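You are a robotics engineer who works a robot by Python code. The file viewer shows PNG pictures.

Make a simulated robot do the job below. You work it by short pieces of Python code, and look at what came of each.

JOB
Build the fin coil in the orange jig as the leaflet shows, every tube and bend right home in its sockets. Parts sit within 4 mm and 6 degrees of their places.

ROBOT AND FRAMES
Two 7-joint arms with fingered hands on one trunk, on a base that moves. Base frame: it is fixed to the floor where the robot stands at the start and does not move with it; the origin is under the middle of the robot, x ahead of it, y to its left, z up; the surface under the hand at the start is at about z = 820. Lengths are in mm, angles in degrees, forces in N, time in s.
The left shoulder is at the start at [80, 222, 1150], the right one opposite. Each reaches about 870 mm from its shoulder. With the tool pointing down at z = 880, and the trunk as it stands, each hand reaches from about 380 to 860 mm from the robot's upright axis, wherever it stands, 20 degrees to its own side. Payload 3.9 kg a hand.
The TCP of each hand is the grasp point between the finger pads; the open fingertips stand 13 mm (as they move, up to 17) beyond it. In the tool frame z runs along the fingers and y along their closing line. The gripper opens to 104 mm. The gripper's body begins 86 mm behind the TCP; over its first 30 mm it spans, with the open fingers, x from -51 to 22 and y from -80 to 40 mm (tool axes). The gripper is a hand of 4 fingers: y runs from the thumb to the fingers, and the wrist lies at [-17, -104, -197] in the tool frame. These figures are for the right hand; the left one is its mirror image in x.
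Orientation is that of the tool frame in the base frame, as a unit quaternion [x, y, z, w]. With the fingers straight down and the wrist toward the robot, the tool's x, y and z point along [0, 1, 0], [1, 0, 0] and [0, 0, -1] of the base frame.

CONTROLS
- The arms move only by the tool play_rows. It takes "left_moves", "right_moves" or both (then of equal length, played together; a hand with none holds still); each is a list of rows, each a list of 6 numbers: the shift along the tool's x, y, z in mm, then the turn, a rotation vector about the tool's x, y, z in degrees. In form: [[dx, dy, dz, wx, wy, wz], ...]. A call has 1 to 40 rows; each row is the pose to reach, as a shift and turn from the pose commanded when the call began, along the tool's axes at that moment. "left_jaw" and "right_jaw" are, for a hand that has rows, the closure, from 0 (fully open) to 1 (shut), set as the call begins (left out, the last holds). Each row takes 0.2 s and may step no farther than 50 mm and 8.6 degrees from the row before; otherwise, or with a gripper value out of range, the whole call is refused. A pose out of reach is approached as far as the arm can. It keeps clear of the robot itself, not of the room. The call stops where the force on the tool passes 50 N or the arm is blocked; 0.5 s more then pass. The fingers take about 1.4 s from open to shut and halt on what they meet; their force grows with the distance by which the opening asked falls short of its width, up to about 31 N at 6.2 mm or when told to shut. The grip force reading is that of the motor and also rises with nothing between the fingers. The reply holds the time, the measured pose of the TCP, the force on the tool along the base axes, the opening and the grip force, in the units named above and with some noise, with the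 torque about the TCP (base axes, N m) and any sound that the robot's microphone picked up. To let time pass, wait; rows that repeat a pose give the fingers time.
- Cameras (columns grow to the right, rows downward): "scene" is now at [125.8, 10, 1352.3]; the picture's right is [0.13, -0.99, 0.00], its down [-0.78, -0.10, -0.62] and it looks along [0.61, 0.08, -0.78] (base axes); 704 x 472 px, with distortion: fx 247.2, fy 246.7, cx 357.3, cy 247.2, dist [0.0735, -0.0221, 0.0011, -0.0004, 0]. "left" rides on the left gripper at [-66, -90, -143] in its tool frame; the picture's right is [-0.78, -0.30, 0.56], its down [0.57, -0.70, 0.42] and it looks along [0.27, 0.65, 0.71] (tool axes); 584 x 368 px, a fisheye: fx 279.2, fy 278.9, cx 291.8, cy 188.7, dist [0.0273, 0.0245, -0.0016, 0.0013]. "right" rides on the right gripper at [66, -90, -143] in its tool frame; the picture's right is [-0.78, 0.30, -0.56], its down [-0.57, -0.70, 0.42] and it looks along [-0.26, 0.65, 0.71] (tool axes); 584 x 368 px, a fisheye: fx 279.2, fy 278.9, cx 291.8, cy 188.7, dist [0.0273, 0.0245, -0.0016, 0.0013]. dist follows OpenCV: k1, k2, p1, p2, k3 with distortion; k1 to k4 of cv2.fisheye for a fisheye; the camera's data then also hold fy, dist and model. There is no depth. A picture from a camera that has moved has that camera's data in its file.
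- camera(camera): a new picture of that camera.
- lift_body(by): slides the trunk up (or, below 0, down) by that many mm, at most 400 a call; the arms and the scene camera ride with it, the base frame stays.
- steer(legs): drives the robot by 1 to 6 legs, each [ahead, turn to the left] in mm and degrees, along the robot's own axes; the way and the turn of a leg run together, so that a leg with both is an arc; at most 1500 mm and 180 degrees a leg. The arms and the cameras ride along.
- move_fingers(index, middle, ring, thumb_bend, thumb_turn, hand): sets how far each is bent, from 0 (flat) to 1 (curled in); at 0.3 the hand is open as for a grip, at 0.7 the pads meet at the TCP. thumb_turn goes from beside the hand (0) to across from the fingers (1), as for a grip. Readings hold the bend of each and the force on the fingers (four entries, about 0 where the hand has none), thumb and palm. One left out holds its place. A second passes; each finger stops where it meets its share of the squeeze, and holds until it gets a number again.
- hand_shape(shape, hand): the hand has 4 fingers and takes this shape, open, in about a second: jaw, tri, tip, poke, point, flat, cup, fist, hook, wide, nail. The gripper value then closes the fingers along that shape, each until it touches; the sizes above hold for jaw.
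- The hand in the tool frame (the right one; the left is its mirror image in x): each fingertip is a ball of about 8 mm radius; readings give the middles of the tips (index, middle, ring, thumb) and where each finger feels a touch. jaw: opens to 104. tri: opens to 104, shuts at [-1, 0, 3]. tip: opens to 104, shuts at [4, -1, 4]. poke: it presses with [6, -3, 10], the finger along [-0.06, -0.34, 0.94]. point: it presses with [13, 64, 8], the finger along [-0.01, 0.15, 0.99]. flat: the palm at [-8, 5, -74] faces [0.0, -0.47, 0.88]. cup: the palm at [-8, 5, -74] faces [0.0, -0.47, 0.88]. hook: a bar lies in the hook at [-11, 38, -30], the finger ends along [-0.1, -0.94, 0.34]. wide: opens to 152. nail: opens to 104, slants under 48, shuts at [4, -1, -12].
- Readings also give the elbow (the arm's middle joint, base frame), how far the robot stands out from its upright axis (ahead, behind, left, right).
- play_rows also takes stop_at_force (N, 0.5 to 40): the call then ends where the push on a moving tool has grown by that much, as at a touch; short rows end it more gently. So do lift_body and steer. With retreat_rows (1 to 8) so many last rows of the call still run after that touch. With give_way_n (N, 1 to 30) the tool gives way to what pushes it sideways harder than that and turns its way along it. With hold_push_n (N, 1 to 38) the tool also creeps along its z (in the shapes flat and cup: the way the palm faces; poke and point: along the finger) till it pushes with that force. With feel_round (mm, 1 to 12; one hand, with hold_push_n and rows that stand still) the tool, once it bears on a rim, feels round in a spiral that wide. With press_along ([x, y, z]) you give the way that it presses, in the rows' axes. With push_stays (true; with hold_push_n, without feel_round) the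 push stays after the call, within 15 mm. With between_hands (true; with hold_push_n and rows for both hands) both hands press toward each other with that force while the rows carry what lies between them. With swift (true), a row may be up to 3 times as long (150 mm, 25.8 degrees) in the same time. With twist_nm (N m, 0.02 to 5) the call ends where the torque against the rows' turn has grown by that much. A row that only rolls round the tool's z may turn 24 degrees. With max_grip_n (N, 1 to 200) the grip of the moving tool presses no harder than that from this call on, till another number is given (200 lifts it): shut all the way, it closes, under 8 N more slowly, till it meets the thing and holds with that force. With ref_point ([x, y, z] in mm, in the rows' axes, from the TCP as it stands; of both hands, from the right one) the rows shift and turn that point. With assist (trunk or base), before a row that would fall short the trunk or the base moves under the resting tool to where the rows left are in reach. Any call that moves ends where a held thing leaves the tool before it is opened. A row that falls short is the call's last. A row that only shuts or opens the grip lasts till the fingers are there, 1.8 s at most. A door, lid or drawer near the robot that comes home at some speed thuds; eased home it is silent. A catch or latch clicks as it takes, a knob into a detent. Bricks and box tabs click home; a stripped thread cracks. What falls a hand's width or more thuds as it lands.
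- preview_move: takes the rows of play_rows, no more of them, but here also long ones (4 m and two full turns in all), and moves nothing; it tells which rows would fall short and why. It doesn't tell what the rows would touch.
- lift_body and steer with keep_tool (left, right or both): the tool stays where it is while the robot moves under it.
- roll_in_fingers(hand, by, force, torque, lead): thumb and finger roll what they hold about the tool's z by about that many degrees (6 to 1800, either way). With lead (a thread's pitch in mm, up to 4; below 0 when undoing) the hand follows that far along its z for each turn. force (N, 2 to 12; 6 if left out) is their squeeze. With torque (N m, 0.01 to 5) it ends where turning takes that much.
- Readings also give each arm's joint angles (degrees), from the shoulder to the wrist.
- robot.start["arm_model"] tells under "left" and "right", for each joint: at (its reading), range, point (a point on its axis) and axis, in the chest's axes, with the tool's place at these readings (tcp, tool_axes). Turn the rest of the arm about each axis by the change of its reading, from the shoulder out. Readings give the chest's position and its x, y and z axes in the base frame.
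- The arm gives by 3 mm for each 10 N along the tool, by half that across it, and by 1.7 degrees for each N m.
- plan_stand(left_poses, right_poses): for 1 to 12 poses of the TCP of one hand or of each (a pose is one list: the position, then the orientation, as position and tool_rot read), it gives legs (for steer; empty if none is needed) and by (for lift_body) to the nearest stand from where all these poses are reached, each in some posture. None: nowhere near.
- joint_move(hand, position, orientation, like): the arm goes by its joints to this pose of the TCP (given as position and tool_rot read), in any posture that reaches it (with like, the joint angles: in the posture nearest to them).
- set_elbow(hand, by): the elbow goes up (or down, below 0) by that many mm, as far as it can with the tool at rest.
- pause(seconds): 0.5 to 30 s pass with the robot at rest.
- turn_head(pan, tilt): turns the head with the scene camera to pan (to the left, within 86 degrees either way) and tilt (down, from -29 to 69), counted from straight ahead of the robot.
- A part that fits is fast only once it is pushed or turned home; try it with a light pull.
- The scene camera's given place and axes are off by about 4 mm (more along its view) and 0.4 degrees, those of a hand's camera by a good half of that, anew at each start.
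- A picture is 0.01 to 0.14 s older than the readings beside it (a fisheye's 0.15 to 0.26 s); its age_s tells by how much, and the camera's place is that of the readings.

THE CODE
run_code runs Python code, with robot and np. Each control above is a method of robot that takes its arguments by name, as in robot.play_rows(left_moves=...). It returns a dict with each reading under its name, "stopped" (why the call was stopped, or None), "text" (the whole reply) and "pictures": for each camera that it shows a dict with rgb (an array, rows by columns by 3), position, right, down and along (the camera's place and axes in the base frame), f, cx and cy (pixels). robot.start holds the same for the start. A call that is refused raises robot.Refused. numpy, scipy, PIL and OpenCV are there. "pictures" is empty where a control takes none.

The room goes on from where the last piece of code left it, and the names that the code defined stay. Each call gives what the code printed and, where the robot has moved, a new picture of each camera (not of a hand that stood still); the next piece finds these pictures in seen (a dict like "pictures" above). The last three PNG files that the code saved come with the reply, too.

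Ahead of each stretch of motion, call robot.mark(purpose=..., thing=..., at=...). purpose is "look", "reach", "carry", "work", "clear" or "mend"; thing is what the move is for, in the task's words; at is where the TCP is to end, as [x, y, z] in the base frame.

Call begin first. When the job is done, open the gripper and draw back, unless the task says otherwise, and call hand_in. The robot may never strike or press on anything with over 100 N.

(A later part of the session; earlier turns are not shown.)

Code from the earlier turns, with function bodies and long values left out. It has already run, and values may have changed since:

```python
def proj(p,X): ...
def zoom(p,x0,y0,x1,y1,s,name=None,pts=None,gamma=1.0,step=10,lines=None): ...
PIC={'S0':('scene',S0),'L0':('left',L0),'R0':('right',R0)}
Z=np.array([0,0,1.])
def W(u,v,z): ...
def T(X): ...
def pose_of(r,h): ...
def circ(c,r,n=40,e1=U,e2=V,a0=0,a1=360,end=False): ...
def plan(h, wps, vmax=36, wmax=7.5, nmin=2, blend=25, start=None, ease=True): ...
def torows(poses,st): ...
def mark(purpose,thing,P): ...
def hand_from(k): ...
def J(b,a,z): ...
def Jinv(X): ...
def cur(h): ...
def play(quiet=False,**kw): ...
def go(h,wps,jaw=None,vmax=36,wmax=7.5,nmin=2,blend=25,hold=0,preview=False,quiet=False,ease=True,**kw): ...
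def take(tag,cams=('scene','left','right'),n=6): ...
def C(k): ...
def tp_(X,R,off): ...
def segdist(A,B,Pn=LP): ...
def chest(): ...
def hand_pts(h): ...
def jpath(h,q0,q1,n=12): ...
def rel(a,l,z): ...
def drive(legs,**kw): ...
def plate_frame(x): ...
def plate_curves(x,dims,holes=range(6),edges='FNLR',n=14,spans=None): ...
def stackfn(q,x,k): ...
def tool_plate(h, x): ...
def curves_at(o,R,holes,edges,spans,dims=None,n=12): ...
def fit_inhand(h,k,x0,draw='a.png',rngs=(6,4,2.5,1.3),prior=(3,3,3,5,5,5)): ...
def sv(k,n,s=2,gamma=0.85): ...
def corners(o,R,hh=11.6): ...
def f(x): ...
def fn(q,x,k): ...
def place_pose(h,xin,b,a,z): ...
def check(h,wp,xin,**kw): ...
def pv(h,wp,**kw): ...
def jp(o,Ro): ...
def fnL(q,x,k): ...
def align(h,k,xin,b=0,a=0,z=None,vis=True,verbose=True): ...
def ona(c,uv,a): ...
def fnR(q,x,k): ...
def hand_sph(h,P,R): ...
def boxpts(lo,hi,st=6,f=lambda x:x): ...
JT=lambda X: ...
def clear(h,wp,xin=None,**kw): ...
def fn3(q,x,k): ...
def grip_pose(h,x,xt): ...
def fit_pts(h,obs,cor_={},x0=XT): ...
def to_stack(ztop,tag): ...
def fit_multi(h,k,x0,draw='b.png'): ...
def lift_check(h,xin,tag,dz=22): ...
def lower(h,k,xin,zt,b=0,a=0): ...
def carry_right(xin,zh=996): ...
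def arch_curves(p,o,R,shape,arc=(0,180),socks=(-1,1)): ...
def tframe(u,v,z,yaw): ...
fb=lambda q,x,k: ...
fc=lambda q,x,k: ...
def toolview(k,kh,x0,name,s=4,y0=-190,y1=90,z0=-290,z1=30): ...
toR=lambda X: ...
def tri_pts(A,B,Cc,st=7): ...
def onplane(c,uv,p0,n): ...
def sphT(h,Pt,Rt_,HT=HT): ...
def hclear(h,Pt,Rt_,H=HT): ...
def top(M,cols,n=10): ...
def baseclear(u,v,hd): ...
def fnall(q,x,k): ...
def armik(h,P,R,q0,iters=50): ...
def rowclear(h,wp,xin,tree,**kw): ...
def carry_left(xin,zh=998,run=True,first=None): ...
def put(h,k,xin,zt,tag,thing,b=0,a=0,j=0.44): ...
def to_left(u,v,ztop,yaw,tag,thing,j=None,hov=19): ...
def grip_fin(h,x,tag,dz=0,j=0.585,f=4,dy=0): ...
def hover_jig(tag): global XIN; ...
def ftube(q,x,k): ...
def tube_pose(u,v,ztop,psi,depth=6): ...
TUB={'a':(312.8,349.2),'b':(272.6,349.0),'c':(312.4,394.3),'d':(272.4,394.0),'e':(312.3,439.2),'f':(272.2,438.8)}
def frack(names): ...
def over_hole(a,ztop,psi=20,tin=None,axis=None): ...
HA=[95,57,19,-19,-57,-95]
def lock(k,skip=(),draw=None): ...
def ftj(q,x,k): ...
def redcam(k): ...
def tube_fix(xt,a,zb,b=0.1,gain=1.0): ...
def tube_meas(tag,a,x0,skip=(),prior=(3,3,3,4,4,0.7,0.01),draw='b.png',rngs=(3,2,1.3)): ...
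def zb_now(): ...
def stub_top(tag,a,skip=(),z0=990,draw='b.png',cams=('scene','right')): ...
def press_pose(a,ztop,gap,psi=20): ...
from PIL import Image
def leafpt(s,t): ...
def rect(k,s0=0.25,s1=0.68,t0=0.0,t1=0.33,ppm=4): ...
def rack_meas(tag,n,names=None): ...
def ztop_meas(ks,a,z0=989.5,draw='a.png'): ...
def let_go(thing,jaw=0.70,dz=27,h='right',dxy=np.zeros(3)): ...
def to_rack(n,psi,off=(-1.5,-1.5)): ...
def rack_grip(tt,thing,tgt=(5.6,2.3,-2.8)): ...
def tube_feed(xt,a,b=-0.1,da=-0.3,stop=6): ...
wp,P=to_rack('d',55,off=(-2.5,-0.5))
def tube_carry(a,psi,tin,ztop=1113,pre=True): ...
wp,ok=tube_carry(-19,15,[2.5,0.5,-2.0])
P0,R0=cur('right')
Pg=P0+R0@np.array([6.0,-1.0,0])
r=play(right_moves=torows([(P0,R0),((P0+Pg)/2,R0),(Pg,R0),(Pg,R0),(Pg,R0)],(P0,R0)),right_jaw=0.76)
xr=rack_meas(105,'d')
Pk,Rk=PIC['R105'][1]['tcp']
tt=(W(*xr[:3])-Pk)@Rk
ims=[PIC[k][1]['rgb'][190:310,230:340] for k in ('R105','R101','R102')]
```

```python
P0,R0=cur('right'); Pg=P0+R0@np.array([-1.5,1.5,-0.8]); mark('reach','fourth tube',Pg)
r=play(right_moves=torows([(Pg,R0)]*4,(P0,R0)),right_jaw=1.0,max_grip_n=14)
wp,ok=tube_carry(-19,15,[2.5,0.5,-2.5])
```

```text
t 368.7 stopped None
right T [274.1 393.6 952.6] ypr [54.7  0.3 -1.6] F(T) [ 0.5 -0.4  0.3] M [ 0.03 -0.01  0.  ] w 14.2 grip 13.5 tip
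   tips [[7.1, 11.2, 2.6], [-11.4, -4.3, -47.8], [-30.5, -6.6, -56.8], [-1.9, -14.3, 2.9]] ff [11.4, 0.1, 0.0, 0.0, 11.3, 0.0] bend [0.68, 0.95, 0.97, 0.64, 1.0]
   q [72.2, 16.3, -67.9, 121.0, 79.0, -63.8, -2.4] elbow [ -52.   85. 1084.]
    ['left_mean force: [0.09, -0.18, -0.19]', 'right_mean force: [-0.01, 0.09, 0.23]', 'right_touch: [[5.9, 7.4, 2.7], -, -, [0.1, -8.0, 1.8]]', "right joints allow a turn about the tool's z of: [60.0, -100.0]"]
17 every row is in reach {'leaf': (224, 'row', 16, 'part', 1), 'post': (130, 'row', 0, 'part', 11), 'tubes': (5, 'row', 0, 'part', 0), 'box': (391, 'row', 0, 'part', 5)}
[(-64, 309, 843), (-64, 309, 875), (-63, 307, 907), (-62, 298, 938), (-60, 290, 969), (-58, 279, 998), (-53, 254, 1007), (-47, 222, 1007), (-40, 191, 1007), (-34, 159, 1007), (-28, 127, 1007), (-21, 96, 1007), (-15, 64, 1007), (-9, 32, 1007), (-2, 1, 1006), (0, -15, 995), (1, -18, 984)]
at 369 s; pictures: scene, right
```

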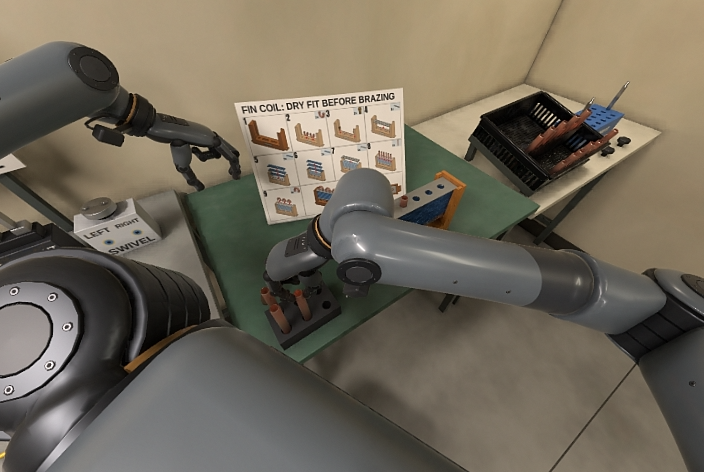

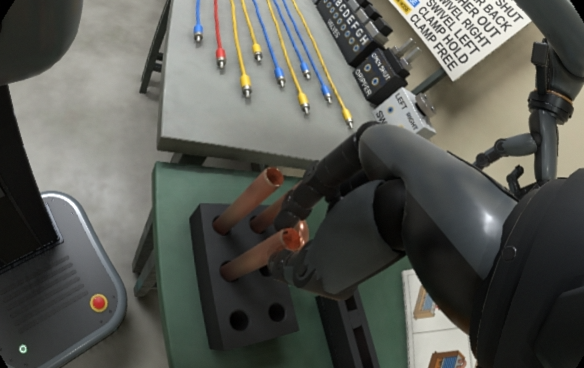

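```python
mark('carry','fourth tube',over_hole(-19,990,15)[0])
r=go('right',wp,vmax=34,blend=18,hold=2)
xt=tube_meas(106,-19,[0,-19,1113,0,-19,127,7.92],skip=(19,57,95))
```

```text
t 372.6 stopped None
right T [ 336.1   65.4 1111. ] ypr [15.3 -0.1 -2.4] F(T) [0.4 0.  0. ] M [-0.   -0.02  0.01] w 13.2 grip 13.9 tip
   tips [[7.1, 11.2, 2.6], [-10.5, -3.0, -57.2], [-29.6, -3.5, -63.5], [0.3, -14.7, 2.0]] ff [12.2, 0.0, 0.0, 0.0, 12.1, 0.1] bend [0.68, 1.0, 1.0, 0.65, 1.0]
   q [82.4, 29.2, -45.3, 88.4, 88.0, -76.7, -4.0] elbow [ -91.   52. 1158.]
    ['left_mean force: [0.13, -0.24, 0.35]', 'right_mean force: [0.11, -0.33, -0.72]', 'right_touch: [[5.5, 7.0, 2.5], -, -, [0.8, -8.2, 1.8]]', "right joints allow a turn about the tool's z of: [150.0, -60.0]"]
R106 ex [ 0.16  0.38  0.25 -0.01 -0.03  0.06] inl 91 / 105 med 0.15
S106 ex [-0.12  0.83 -0.41 -0.04  0.02 -0.02] inl 66 / 75 med 0.15
tube [   3.54  -19.52 1112.35    2.38  -17.57  127.69    7.92] [0.44 0.31 0.46 0.4  0.27 0.59 0.01]
 top in tool [ 1.4  2.7 -2.3] bottom [  3.6  -3.1 125.2] Pv-cur [ 0.5 -0.3 -0.7]
at 373 s; pictures: scene, right, b.png
```

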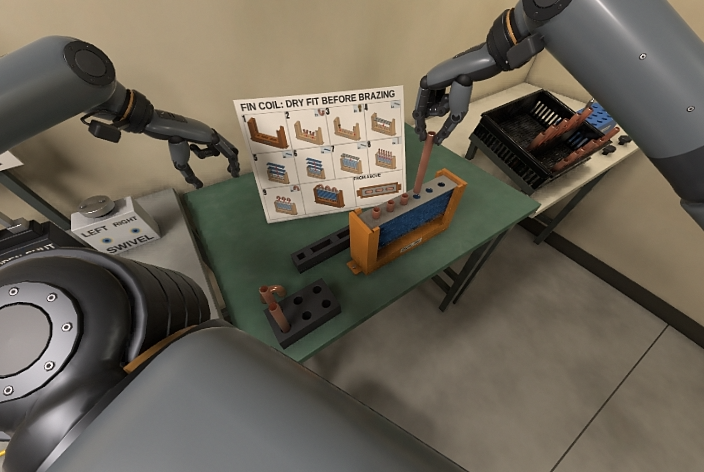

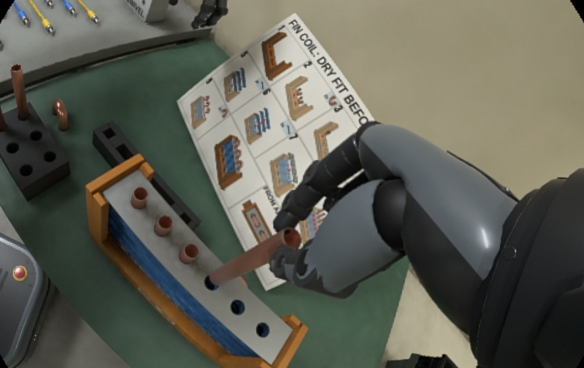

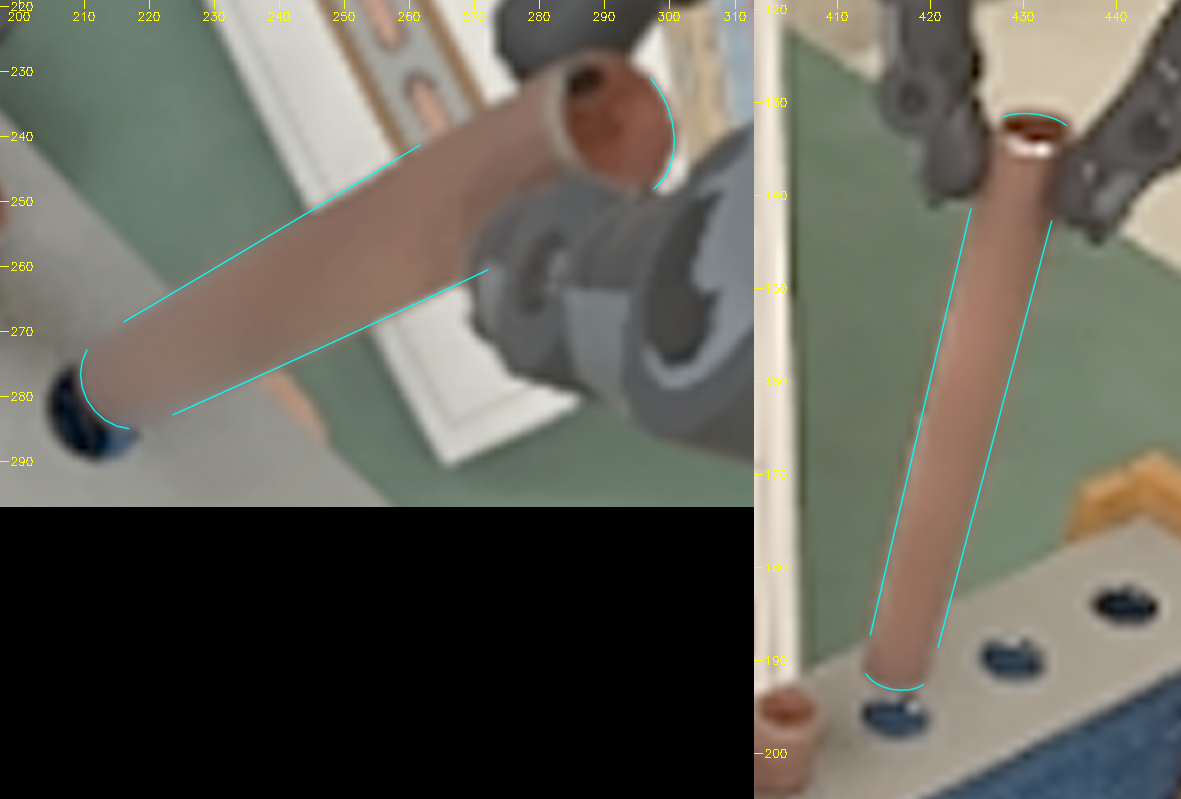

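```python
Pf,Rf,r=tube_feed(xt,-19)
take(107,('scene','right'),n=6); lock('R107',(19,57,95,-19)); ztop_meas(['R107'],-19,draw=None); print(T(hand_from('R107')[0]).round(1))
```

```text
t 379.6 stopped stopped in row 31 (right hand): the force on the tool changed by as much as was asked; the commanded pose now lies on the row's line, as far along as the tool got
right T [331.1  65.  986.9] ypr [15.2 -0.9 -2.7] F(T) [-0.9 -0.1  2.4] M [ 0.01  0.   -0.02] w 13.1 grip 14.1 tip
   tips [[8.2, 11.2, 4.7], [-10.5, -3.0, -57.2], [-29.6, -3.5, -63.5], [0.3, -14.7, 2.0]] ff [13.6, 0.1, 0.0, 0.1, 13.4, 0.0] bend [0.68, 1.0, 1.0, 0.65, 1.0]
   q [69.5, 30.0, -52.8, 95.2, 78.4, -66.3, -5.4] elbow [-115.   50. 1094.]
    ['right_touch: [[6.8, 6.5, 3.2], -, -, [2.3, -8.5, 2.8]]', "right joints allow a turn about the tool's z of: [170.0, -70.0]", "stopped in row 31 (right hand): the force on the tool changed by as much as was asked; the commanded pose now lies on the row's line, as far along as the tool got"]
bottom z est 860.864804692602 off [-0.2 -0. ]
R107 ex [-0.57 -0.2   1.11  0.02 -0.05 -0.  ] inl 82 / 104 med 0.15
['R107'] top [  0.03 -19.18 990.48] [0.29 0.26 0.73]
[331.5  65.7 985.5]
at 380 s; pictures: scene, right
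```

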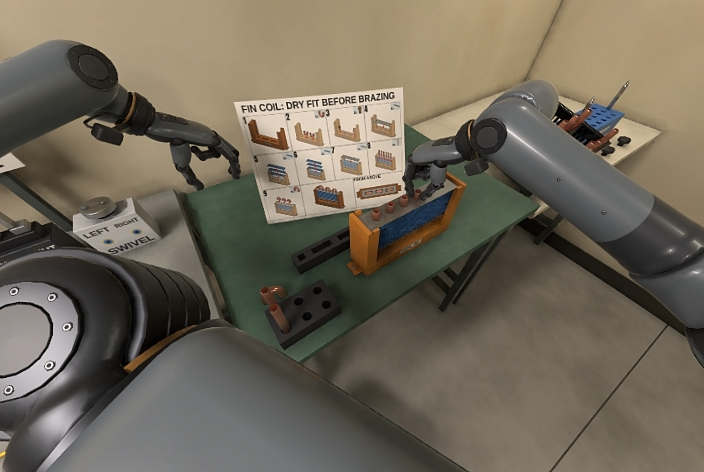

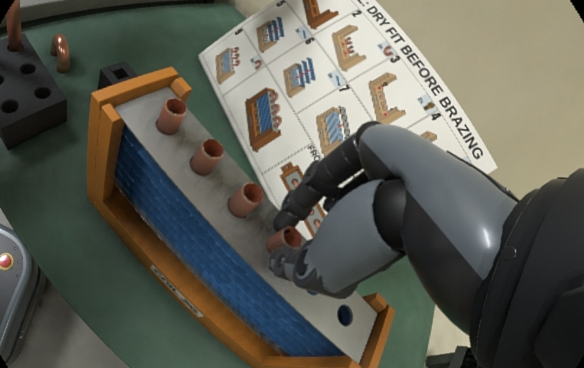

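```python
r=let_go('fourth tube',jaw=0.70,dz=32); print(r['stopped'],T(pose_of(r,'right')[0]),r['right_width'])
def to_rack(n,psi,off=(-1.5,-1.5)):
    P0,R0=cur('right')
    P,R=tube_pose(TUB[n][0]+off[0],TUB[n][1]+off[1],955.5,psi); 
    d=(P-P0)*[1,1,0]; L=np.linalg.norm(d); d/=L
    Pb=P-65*d; Pb[2]=1018
    return [(Pb,R),(P+38*Z,R),(P+20*Z,R)],P
wp,P=to_rack('e',55,off=(-2.5,0.5))
if r['stopped'] is None and r['right_width']>22 and clear('right',wp,blend=14):
    mark('reach','fifth tube',P); r=go('right',wp,blend=14,hold=2); xr=rack_meas(108,'e')
    Pk,Rk=PIC['R108'][1]['tcp']; tt=(W(*xr[:3])-Pk)@Rk; print(tt.round(1),T(P))
```

```text
None [ 331.65   65.71 1017.9 ] 31.7
13 every row is in reach {'leaf': (188, 'row', 0, 'part', 1), 'post': (28, 'row', 4, 'part', 10), 'tubes': (8, 'row', 12, 'part', 10), 'box': (338, 'row', 12, 'part', 5)}
t 385.1 stopped None
right T [312.5 436.1 971.4] ypr [54.8 -0.1 -1.9] F(T) [-0.3 -0.2 -0.1] M [-0.   -0.03  0.  ] w 31.7 grip 0.1 tip
   tips [[8.9, 21.3, 3.8], [-10.4, -3.6, -45.2], [-29.4, -7.4, -54.8], [0.0, -24.6, 3.0]] ff [0.1, 0.0, 0.0, 0.0, 0.1, 0.0] bend [0.59, 0.93, 0.95, 0.57, 1.0]
   q [76.1, 5.1, -66.1, 112.2, 77.3, -65.7, 0.3] elbow [   0.  118. 1083.]
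    ['left_mean force: [0.09, 0.08, -0.19]', 'right_mean force: [-0.34, -0.08, -0.29]', "right joints allow a turn about the tool's z of: [40.0, -60.0]"]
tube [310.68 440.25 955.48   7.92] [0.42 0.22 0.4  0.01] top in tool [ 3.6  0.8 16.9]
[ 3.8  1.5 15.8] [312.96 437.59 952.9 ]
at 385 s; pictures: scene, right, a.png
```

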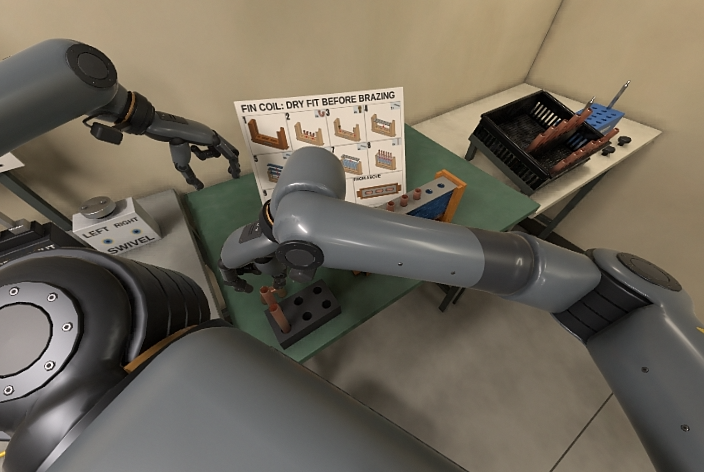

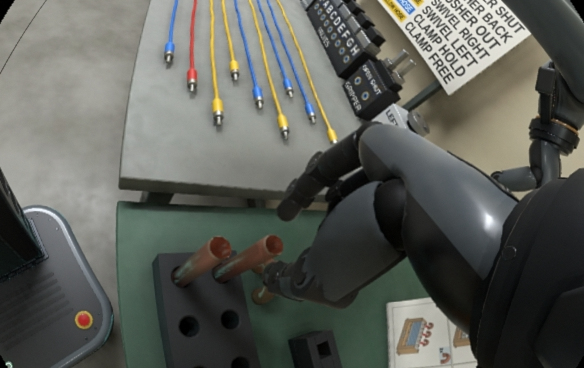

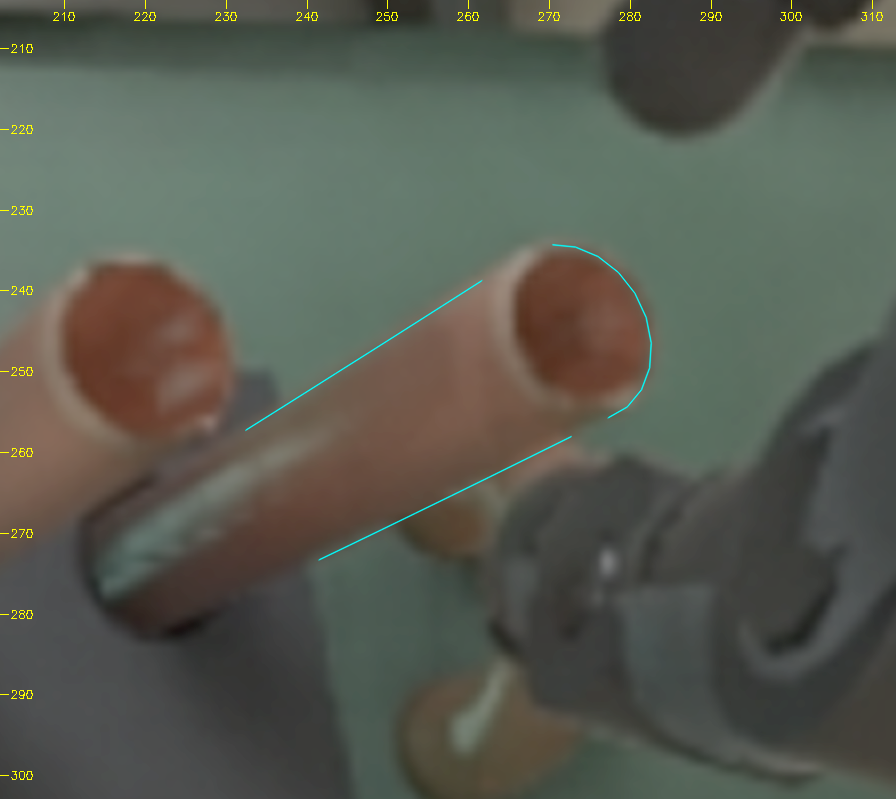

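```python
r=rack_grip(tt,'fifth tube',tgt=(3.0,1.8,-2.8))
wp,ok=tube_carry(-57,15,[1.8,1.5,-2.5])
```

```text
[ 0.8 -0.3 18.6] [312.3 437.8 953.7]
t 388.3 stopped None
right T [312.3 438.2 952.9] ypr [54.8 -0.1 -1.9] F(T) [-0.1  0.6  0.3] M [-0.   -0.06  0.  ] w 10.8 grip 14.1 tip
   tips [[8.5, 9.0, 3.9], [-11.5, -4.2, -54.6], [-29.6, -6.3, -61.7], [-1.7, -15.8, 1.6]] ff [12.3, 0.0, 0.0, 0.0, 12.2, 0.0] bend [0.69, 0.98, 1.0, 0.63, 1.0]
   q [74.5, 5.2, -68.5, 112.2, 75.5, -64.0, 0.0] elbow [  -4.  121. 1076.]
    ['left_mean force: [0.04, -0.05, 0.0]', 'right_mean force: [0.06, 0.02, 0.14]', 'right_touch: [[5.7, 4.3, 4.5], -, -, [0.5, -10.6, 1.9]]', "right joints allow a turn about the tool's z of: [40.0, -60.0]"]
19 every row is in reach {'leaf': (213, 'row', 18, 'part', 1), 'post': (127, 'row', 18, 'part', 10), 'tubes': (5, 'row', 0, 'part', 10), 'box': (338, 'row', 0, 'part', 5)}
[(-25, 354, 844), (-25, 354, 877), (-24, 351, 909), (-24, 343, 941), (-23, 334, 973), (-23, 322, 1001), (-21, 293, 1006), (-19, 260, 1007), (-17, 227, 1007), (-15, 195, 1007), (-13, 162, 1007), (-11, 129, 1007), (-9, 96, 1007), (-7, 63, 1007), (-5, 30, 1007), (-3, -2, 1007), (-1, -34, 1006), (0, -52, 995), (0, -55, 984)]
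at 388 s; pictures: scene, right
```

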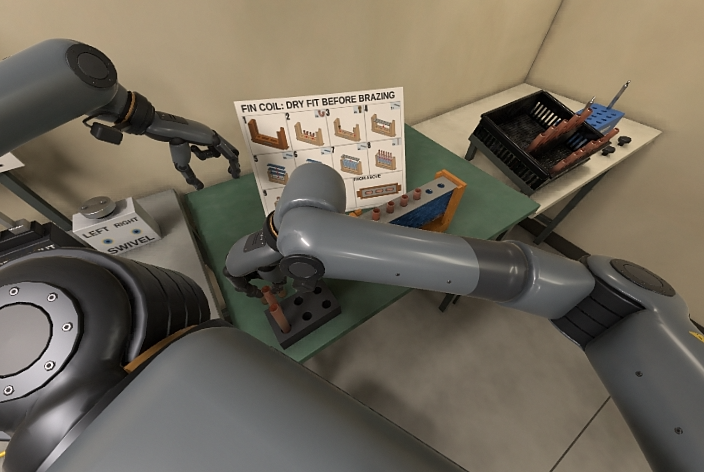

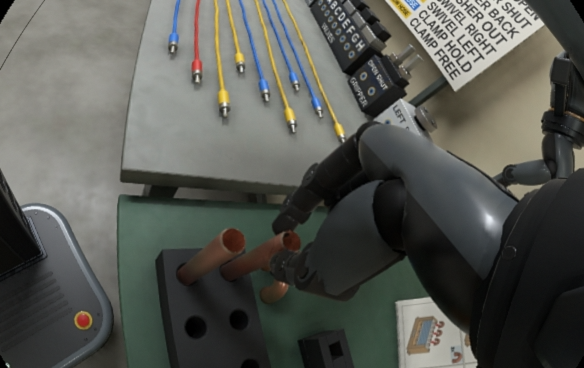

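```python
mark('carry','fifth tube',over_hole(-57,990,15)[0])
r=go('right',wp,vmax=34,blend=18,hold=2)
xt=tube_meas(109,-57,[0,-57,1113,0,-57,127,7.92],skip=(19,57,95,-19))
```

```text
t 392.7 stopped None
right T [ 335.    27.  1110.6] ypr [15.1  0.1 -2. ] F(T) [ 0.6 -0.8  0.2] M [-0.02 -0.01  0.05] w 11.2 grip 13.7 tip
   tips [[8.5, 9.0, 3.9], [-10.7, -2.5, -56.5], [-29.7, -4.3, -65.2], [0.3, -15.6, 1.0]] ff [12.7, 0.0, 0.0, 0.0, 12.6, 0.0] bend [0.69, 1.0, 1.0, 0.63, 1.0]
   q [86.3, 31.2, -49.6, 80.7, 94.2, -74.3, -10.7] elbow [ -92.   50. 1182.]
    ['left_mean force: [-0.18, -0.26, 0.02]', 'right_mean force: [-0.32, 0.02, -0.48]', 'right_touch: [[5.8, 4.9, 4.1], -, -, [1.6, -10.4, 3.1]]', "right joints allow a turn about the tool's z of: [150.0, -40.0]"]
R109 ex [-0.96  0.69  0.5  -0.02 -0.04 -0.02] inl 84 / 101 med 0.14
S109 ex [-0.03  0.76 -0.28 -0.05  0.02 -0.01] inl 54 / 64 med 0.18
tube [  -0.73  -56.56 1112.62   -0.3   -56.47  127.98    7.92] [0.46 0.34 0.49 0.46 0.29 0.59 0.01]
 top in tool [ 2.5  0.2 -3.6] bottom [  2.2  -3.8 124.4] Pv-cur [ 0.1  0.2 -1.4]
at 393 s; pictures: scene, right, b.png
```

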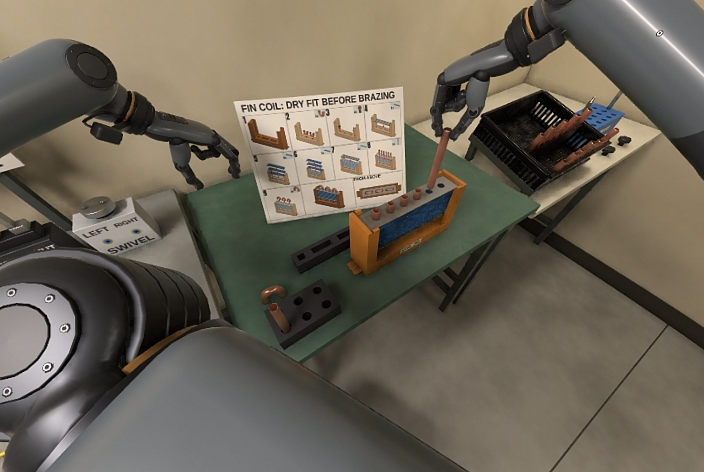

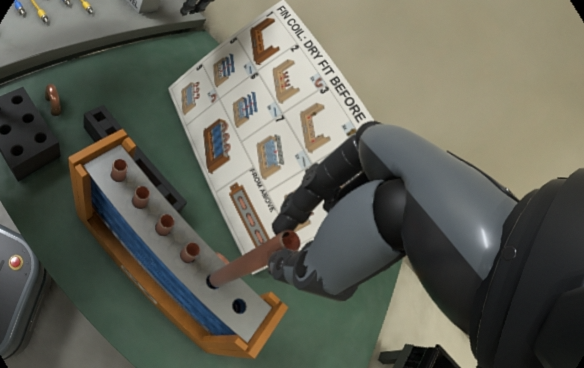

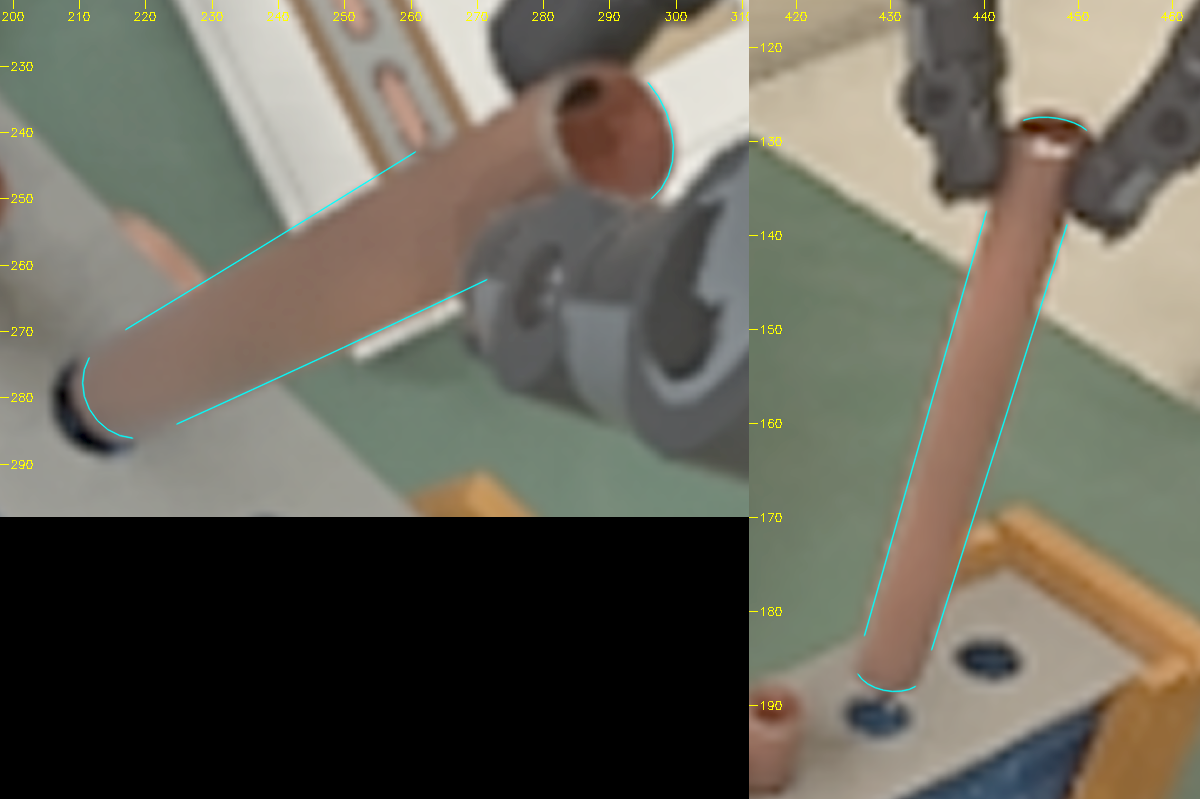

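```python
Pf,Rf,r=tube_feed(xt,-57)
take(110,('scene','right'),n=6); lock('R110',(19,57,95,-19,-57)); ztop_meas(['R110'],-57,draw=None); print(T(hand_from('R110')[0]).round(1))
```

```text
t 399.7 stopped stopped in row 31 (right hand): the force on the tool changed by as much as was asked; the commanded pose now lies on the row's line, as far along as the tool got
right T [334.9  26.8 986.5] ypr [15.1  0.1 -2. ] F(T) [ 0.1 -0.4  1.5] M [ 0.01  0.02 -0.01] w 10.5 grip 14.2 tip
   tips [[8.5, 9.0, 3.9], [-10.7, -2.5, -56.5], [-29.7, -4.3, -65.2], [0.3, -15.6, 1.0]] ff [12.8, 0.0, 0.0, 0.0, 12.8, 0.1] bend [0.69, 1.0, 1.0, 0.63, 1.0]
   q [74.5, 30.7, -55.7, 85.9, 86.5, -64.5, -12.3] elbow [-109.   49. 1121.]
    ['right_touch: [[5.5, 4.6, 4.2], -, -, [1.0, -9.8, 3.0]]', "right joints allow a turn about the tool's z of: [160.0, -50.0]", "stopped in row 31 (right hand): the force on the tool changed by as much as was asked; the commanded pose now lies on the row's line, as far along as the tool got"]
bottom z est 860.6393332938467 off [0.7 0.5]
R110 ex [-0.36 -0.31 -0.13  0.01 -0.01 -0.02] inl 95 / 108 med 0.13
['R110'] top [ -0.11 -57.09 990.85] [0.29 0.29 0.53]
[335.2  26.7 986.4]
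at 400 s; pictures: scene, right
```

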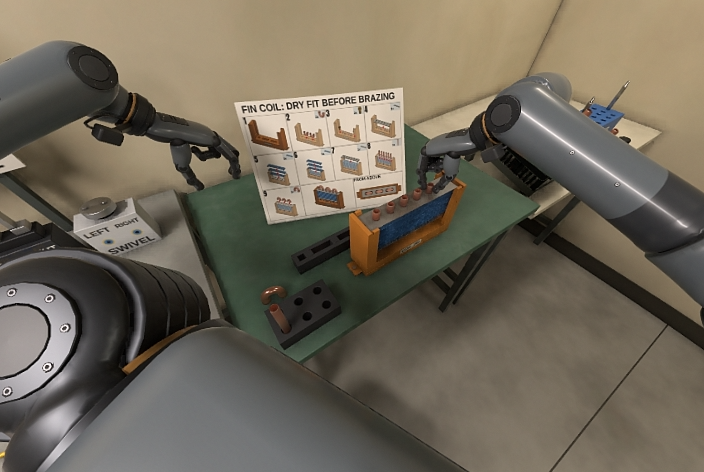

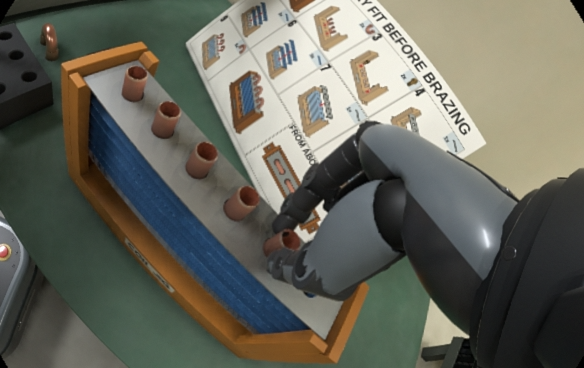

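```python
r=let_go('fifth tube',jaw=0.70,dz=32); print(r['stopped'],T(pose_of(r,'right')[0]),r['right_width'])
wp,P=to_rack('f',55,off=(-0.8,0.8))
if r['stopped'] is None and r['right_width']>22 and clear('right',wp,blend=14):
    mark('reach','sixth tube',P); r=go('right',wp,blend=14,hold=2); xr=rack_meas(111,'f')
    Pk,Rk=PIC['R111'][1]['tcp']; tt=(W(*xr[:3])-Pk)@Rk; print(tt.round(1),T(P))
```

```text
None [ 335.07   26.69 1018.2 ] 31.8
14 every row is in reach {'leaf': (174, 'row', 0, 'part', 1), 'post': (31, 'row', 5, 'part', 1), 'tubes': (10, 'row', 13, 'part', 10), 'box': (374, 'row', 13, 'part', 5)}
t 405.2 stopped None
right T [273.9 438.2 971.7] ypr [55.   0.2 -2. ] F(T) [-0.1 -0.7  0.3] M [0.   0.02 0.02] w 31.8 grip 0.1 tip
   tips [[9.4, 21.5, 3.8], [-11.1, -2.8, -45.8], [-30.1, -7.2, -54.0], [0.1, -24.5, 2.4]] ff [0.0, 0.1, 0.1, 0.0, 0.0, 0.1] bend [0.58, 0.93, 0.95, 0.57, 1.0]
   q [77.6, 12.0, -68.8, 121.6, 77.8, -62.1, 5.3] elbow [ -25.   94. 1103.]
    ['left_mean force: [0.06, -0.27, 0.24]', 'right_mean force: [0.02, -0.11, -0.37]', "right joints allow a turn about the tool's z of: [20.0, -80.0]"]
tube [271.69 440.06 955.54   7.92] [0.46 0.25 0.4  0.01] top in tool [ 3.5 -0.2 17. ]
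[ 3.1 -0.2 16.4] [274.56 437.49 952.9 ]
at 405 s; pictures: scene, right, a.png
```

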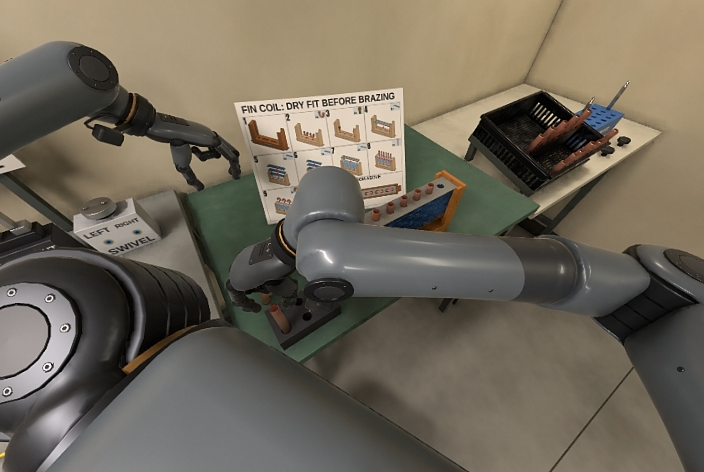

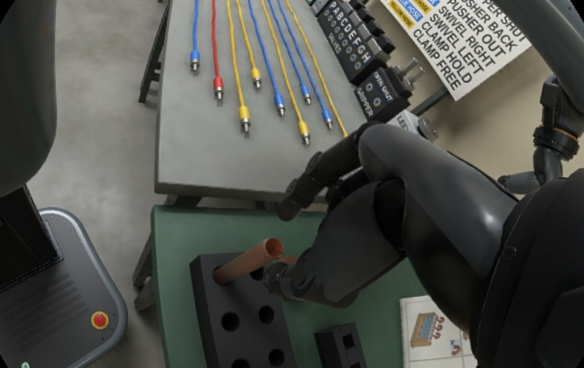

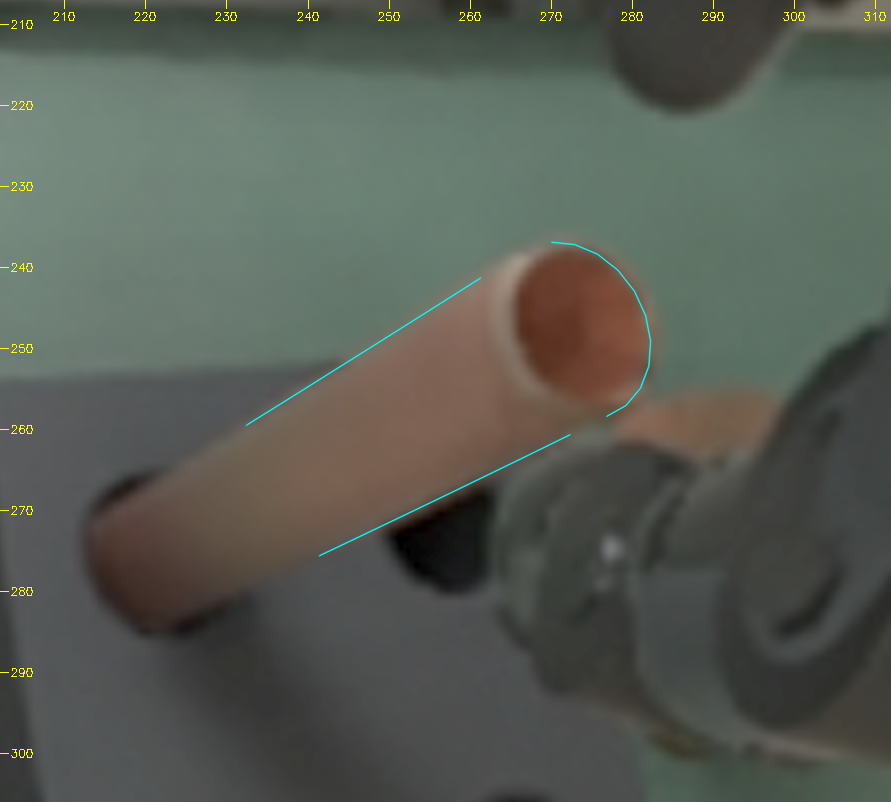

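```python
r=rack_grip(tt,'sixth tube',tgt=(2.8,2.0,-2.3))
wp,ok=tube_carry(-95,10,[2.0,1.0,-2.7])
```

```text
[ 0.3 -2.2 18.7] [273.2 436.7 953.7]
t 408.1 stopped None
right T [273.2 435.2 953.7] ypr [55.   0.3 -2. ] F(T) [ 0.2 -0.5 -0.5] M [0.02 0.02 0.02] w 10.5 grip 13.2 tip
   tips [[7.7, 9.0, 4.0], [-10.3, -3.2, -53.2], [-29.8, -6.1, -61.8], [-2.5, -13.9, 2.2]] ff [13.7, 0.0, 0.0, 0.1, 13.5, 0.1] bend [0.68, 0.99, 1.0, 0.65, 1.0]
   q [76.1, 12.4, -71.2, 121.6, 75.9, -60.6, 4.6] elbow [ -28.   94. 1096.]
    ['left_mean force: [0.05, 0.16, 0.22]', 'right_mean force: [-0.05, -0.15, -0.12]', 'right_touch: [[6.1, 6.5, 4.6], -, -, [0.4, -9.0, 1.6]]', "right joints allow a turn about the tool's z of: [20.0, -80.0]"]
20 every row is in reach {'leaf': (200, 'row', 19, 'part', 1), 'post': (120, 'row', 19, 'part', 10), 'tubes': (9, 'row', 0, 'part', 10), 'box': (375, 'row', 0, 'part', 5)}
[(-64, 352, 844), (-64, 352, 878), (-64, 349, 911), (-62, 341, 943), (-61, 331, 975), (-59, 318, 1002), (-55, 289, 1006), (-50, 256, 1006), (-45, 223, 1006), (-41, 190, 1007), (-36, 157, 1007), (-31, 124, 1007), (-26, 91, 1007), (-21, 58, 1007), (-16, 25, 1007), (-12, -7, 1007), (-7, -40, 1007), (-2, -72, 1006), (0, -90, 995), (0, -93, 984)]
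at 408 s; pictures: scene, right
```

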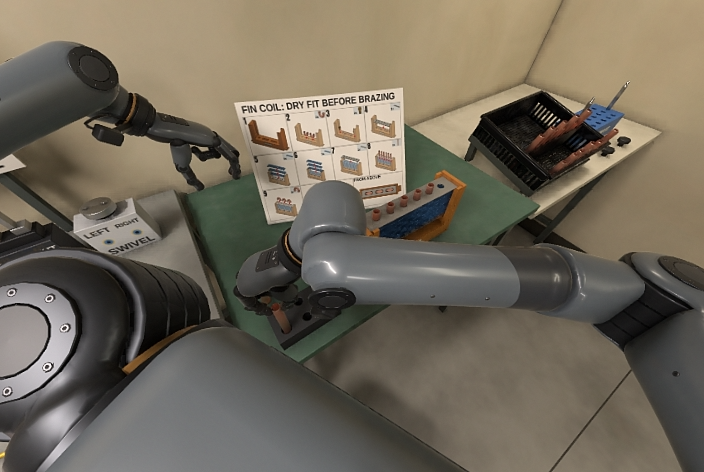

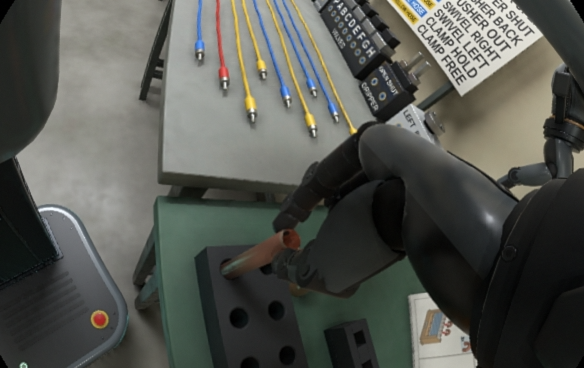

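```python
mark('carry','sixth tube',over_hole(-95,990,10)[0])
r=go('right',wp,vmax=34,blend=18,hold=2)
xt=tube_meas(112,-95,[0,-95,1113,0,-95,127,7.92],skip=(19,57,95,-19,-57))
```

```text
t 412.6 stopped None
right T [ 331.5  -10.3 1111.7] ypr [ 9.9 -0.1 -2. ] F(T) [ 0.3  0.2 -0.8] M [-0.01 -0.02 -0.01] w 10.5 grip 14.2 tip
   tips [[7.7, 9.0, 4.0], [-11.0, -1.8, -56.9], [-29.8, -4.6, -64.4], [-0.3, -13.9, 2.9]] ff [14.0, 0.0, 0.0, 0.1, 14.1, 0.0] bend [0.68, 1.0, 1.0, 0.65, 1.0]
   q [83.9, 28.7, -45.1, 75.9, 87.8, -77.0, -10.7] elbow [ -87.   50. 1171.]
    ['left_mean force: [0.24, 0.31, -0.33]', 'right_mean force: [-0.15, -0.13, -1.31]', 'right_touch: [[6.2, 6.3, 3.7], -, -, [1.4, -8.8, 2.4]]', "right joints allow a turn about the tool's z of: [140.0, -40.0]"]
R112 ex [-0.25 -0.25  0.56  0.03 -0.04 -0.04] inl 83 / 93 med 0.12
S112 ex [-0.02  0.78 -0.12 -0.07  0.03  0.01] inl 42 / 54 med 0.19
tube [  -0.81  -93.1  1113.5     0.37  -91.65  127.89    7.92] [0.4  0.23 0.4  0.36 0.26 0.55 0.01]
 top in tool [ 2.9  1.  -2.9] bottom [  4.3  -2.  125. ] Pv-cur [-0.1  0.7 -0.2]
at 413 s; pictures: scene, right, b.png
```

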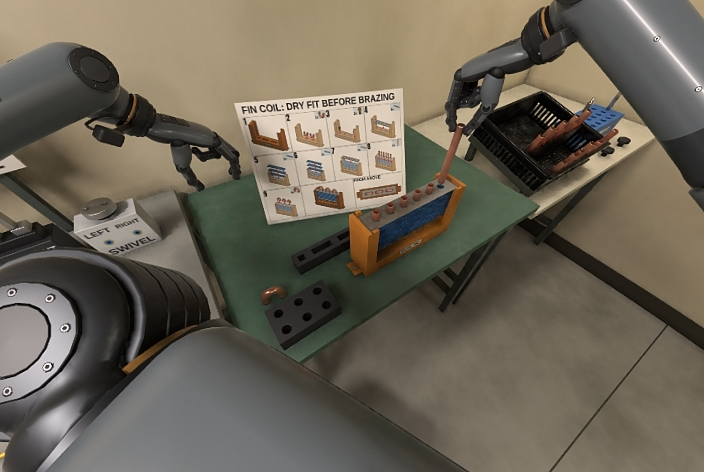

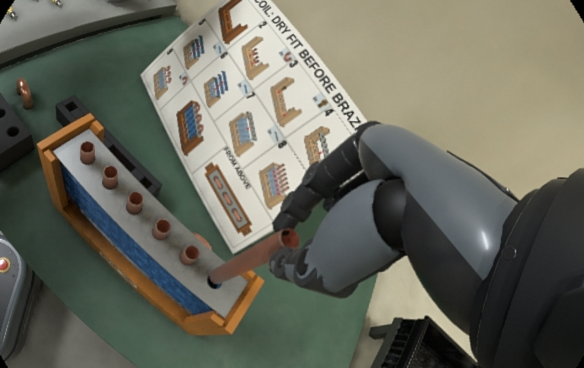

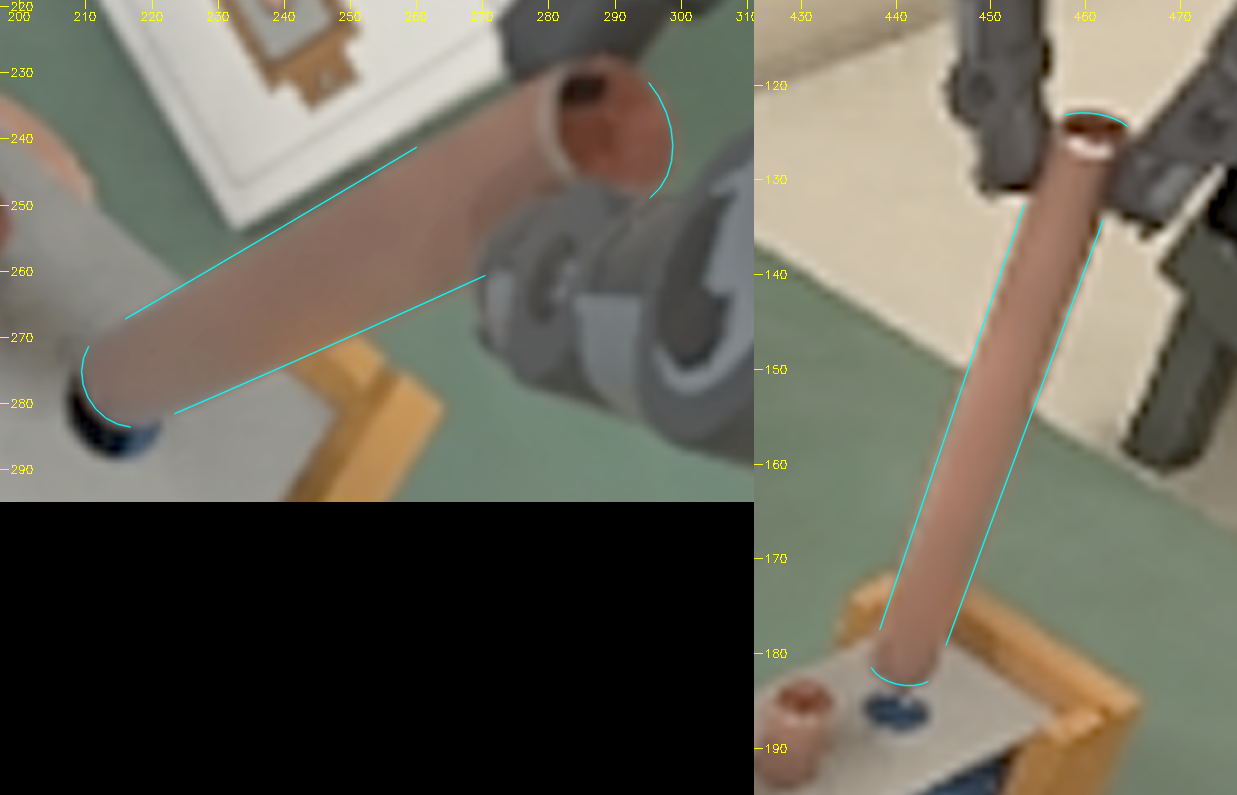

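```python
Pf,Rf,r=tube_feed(xt,-95)
take(113,('scene','right'),n=10); lock('R113',tuple(HA)); ztop_meas(['R113'],-95,draw=None); print(T(hand_from('R113')[0]).round(1))
lock('S113',tuple(HA))
zoom(PIC['R113'][1],80,40,330,290,5,'a.png',lines=[proj(C('R113'),circ(J(0.1,a-0.3,990),7.92,30)) for a in HA])
```

```text
t 414.4 stopped stopped in row 6 (right hand): the force on the tool changed by as much as was asked; the commanded pose now lies on the row's line, as far along as the tool got
right T [ 333.2  -12.4 1096.3] ypr [10.1 -0.8 -1.2] F(T) [1.3 0.2 0. ] M [ 0.05  0.01 -0.01] w 10.5 grip 14.0 tip
   tips [[7.7, 9.0, 4.0], [-11.0, -1.8, -56.9], [-29.8, -4.6, -64.4], [-0.9, -13.7, 3.0]] ff [14.6, 0.1, 0.0, 0.1, 14.6, 0.0] bend [0.68, 1.0, 1.0, 0.65, 1.0]
   q [82.7, 28.4, -46.0, 76.4, 86.4, -76.2, -11.0] elbow [ -87.   53. 1164.]
    ['right_touch: [[6.3, 5.9, 4.2], -, -, [1.4, -9.0, 2.1]]', "right joints allow a turn about the tool's z of: [140.0, -40.0]", "stopped in row 6 (right hand): the force on the tool changed by as much as was asked; the commanded pose now lies on the row's line, as far along as the tool got"]
bottom z est 971.0873318794295 off [-0.   0.7]
R113 ex [-0.22  0.28  1.16 -0.02  0.02 -0.01] inl 84 / 98 med 0.11
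['R113'] top [ -0.1  -95.24 996.49] [0.27 0.28 4.65]
[ 333.8  -12.6 1095.1]
S113 ex [-0.09  0.8  -0.07 -0.07  0.02  0.01] inl 39 / 53 med 0.14
at 414 s; pictures: scene, right, a.png
```

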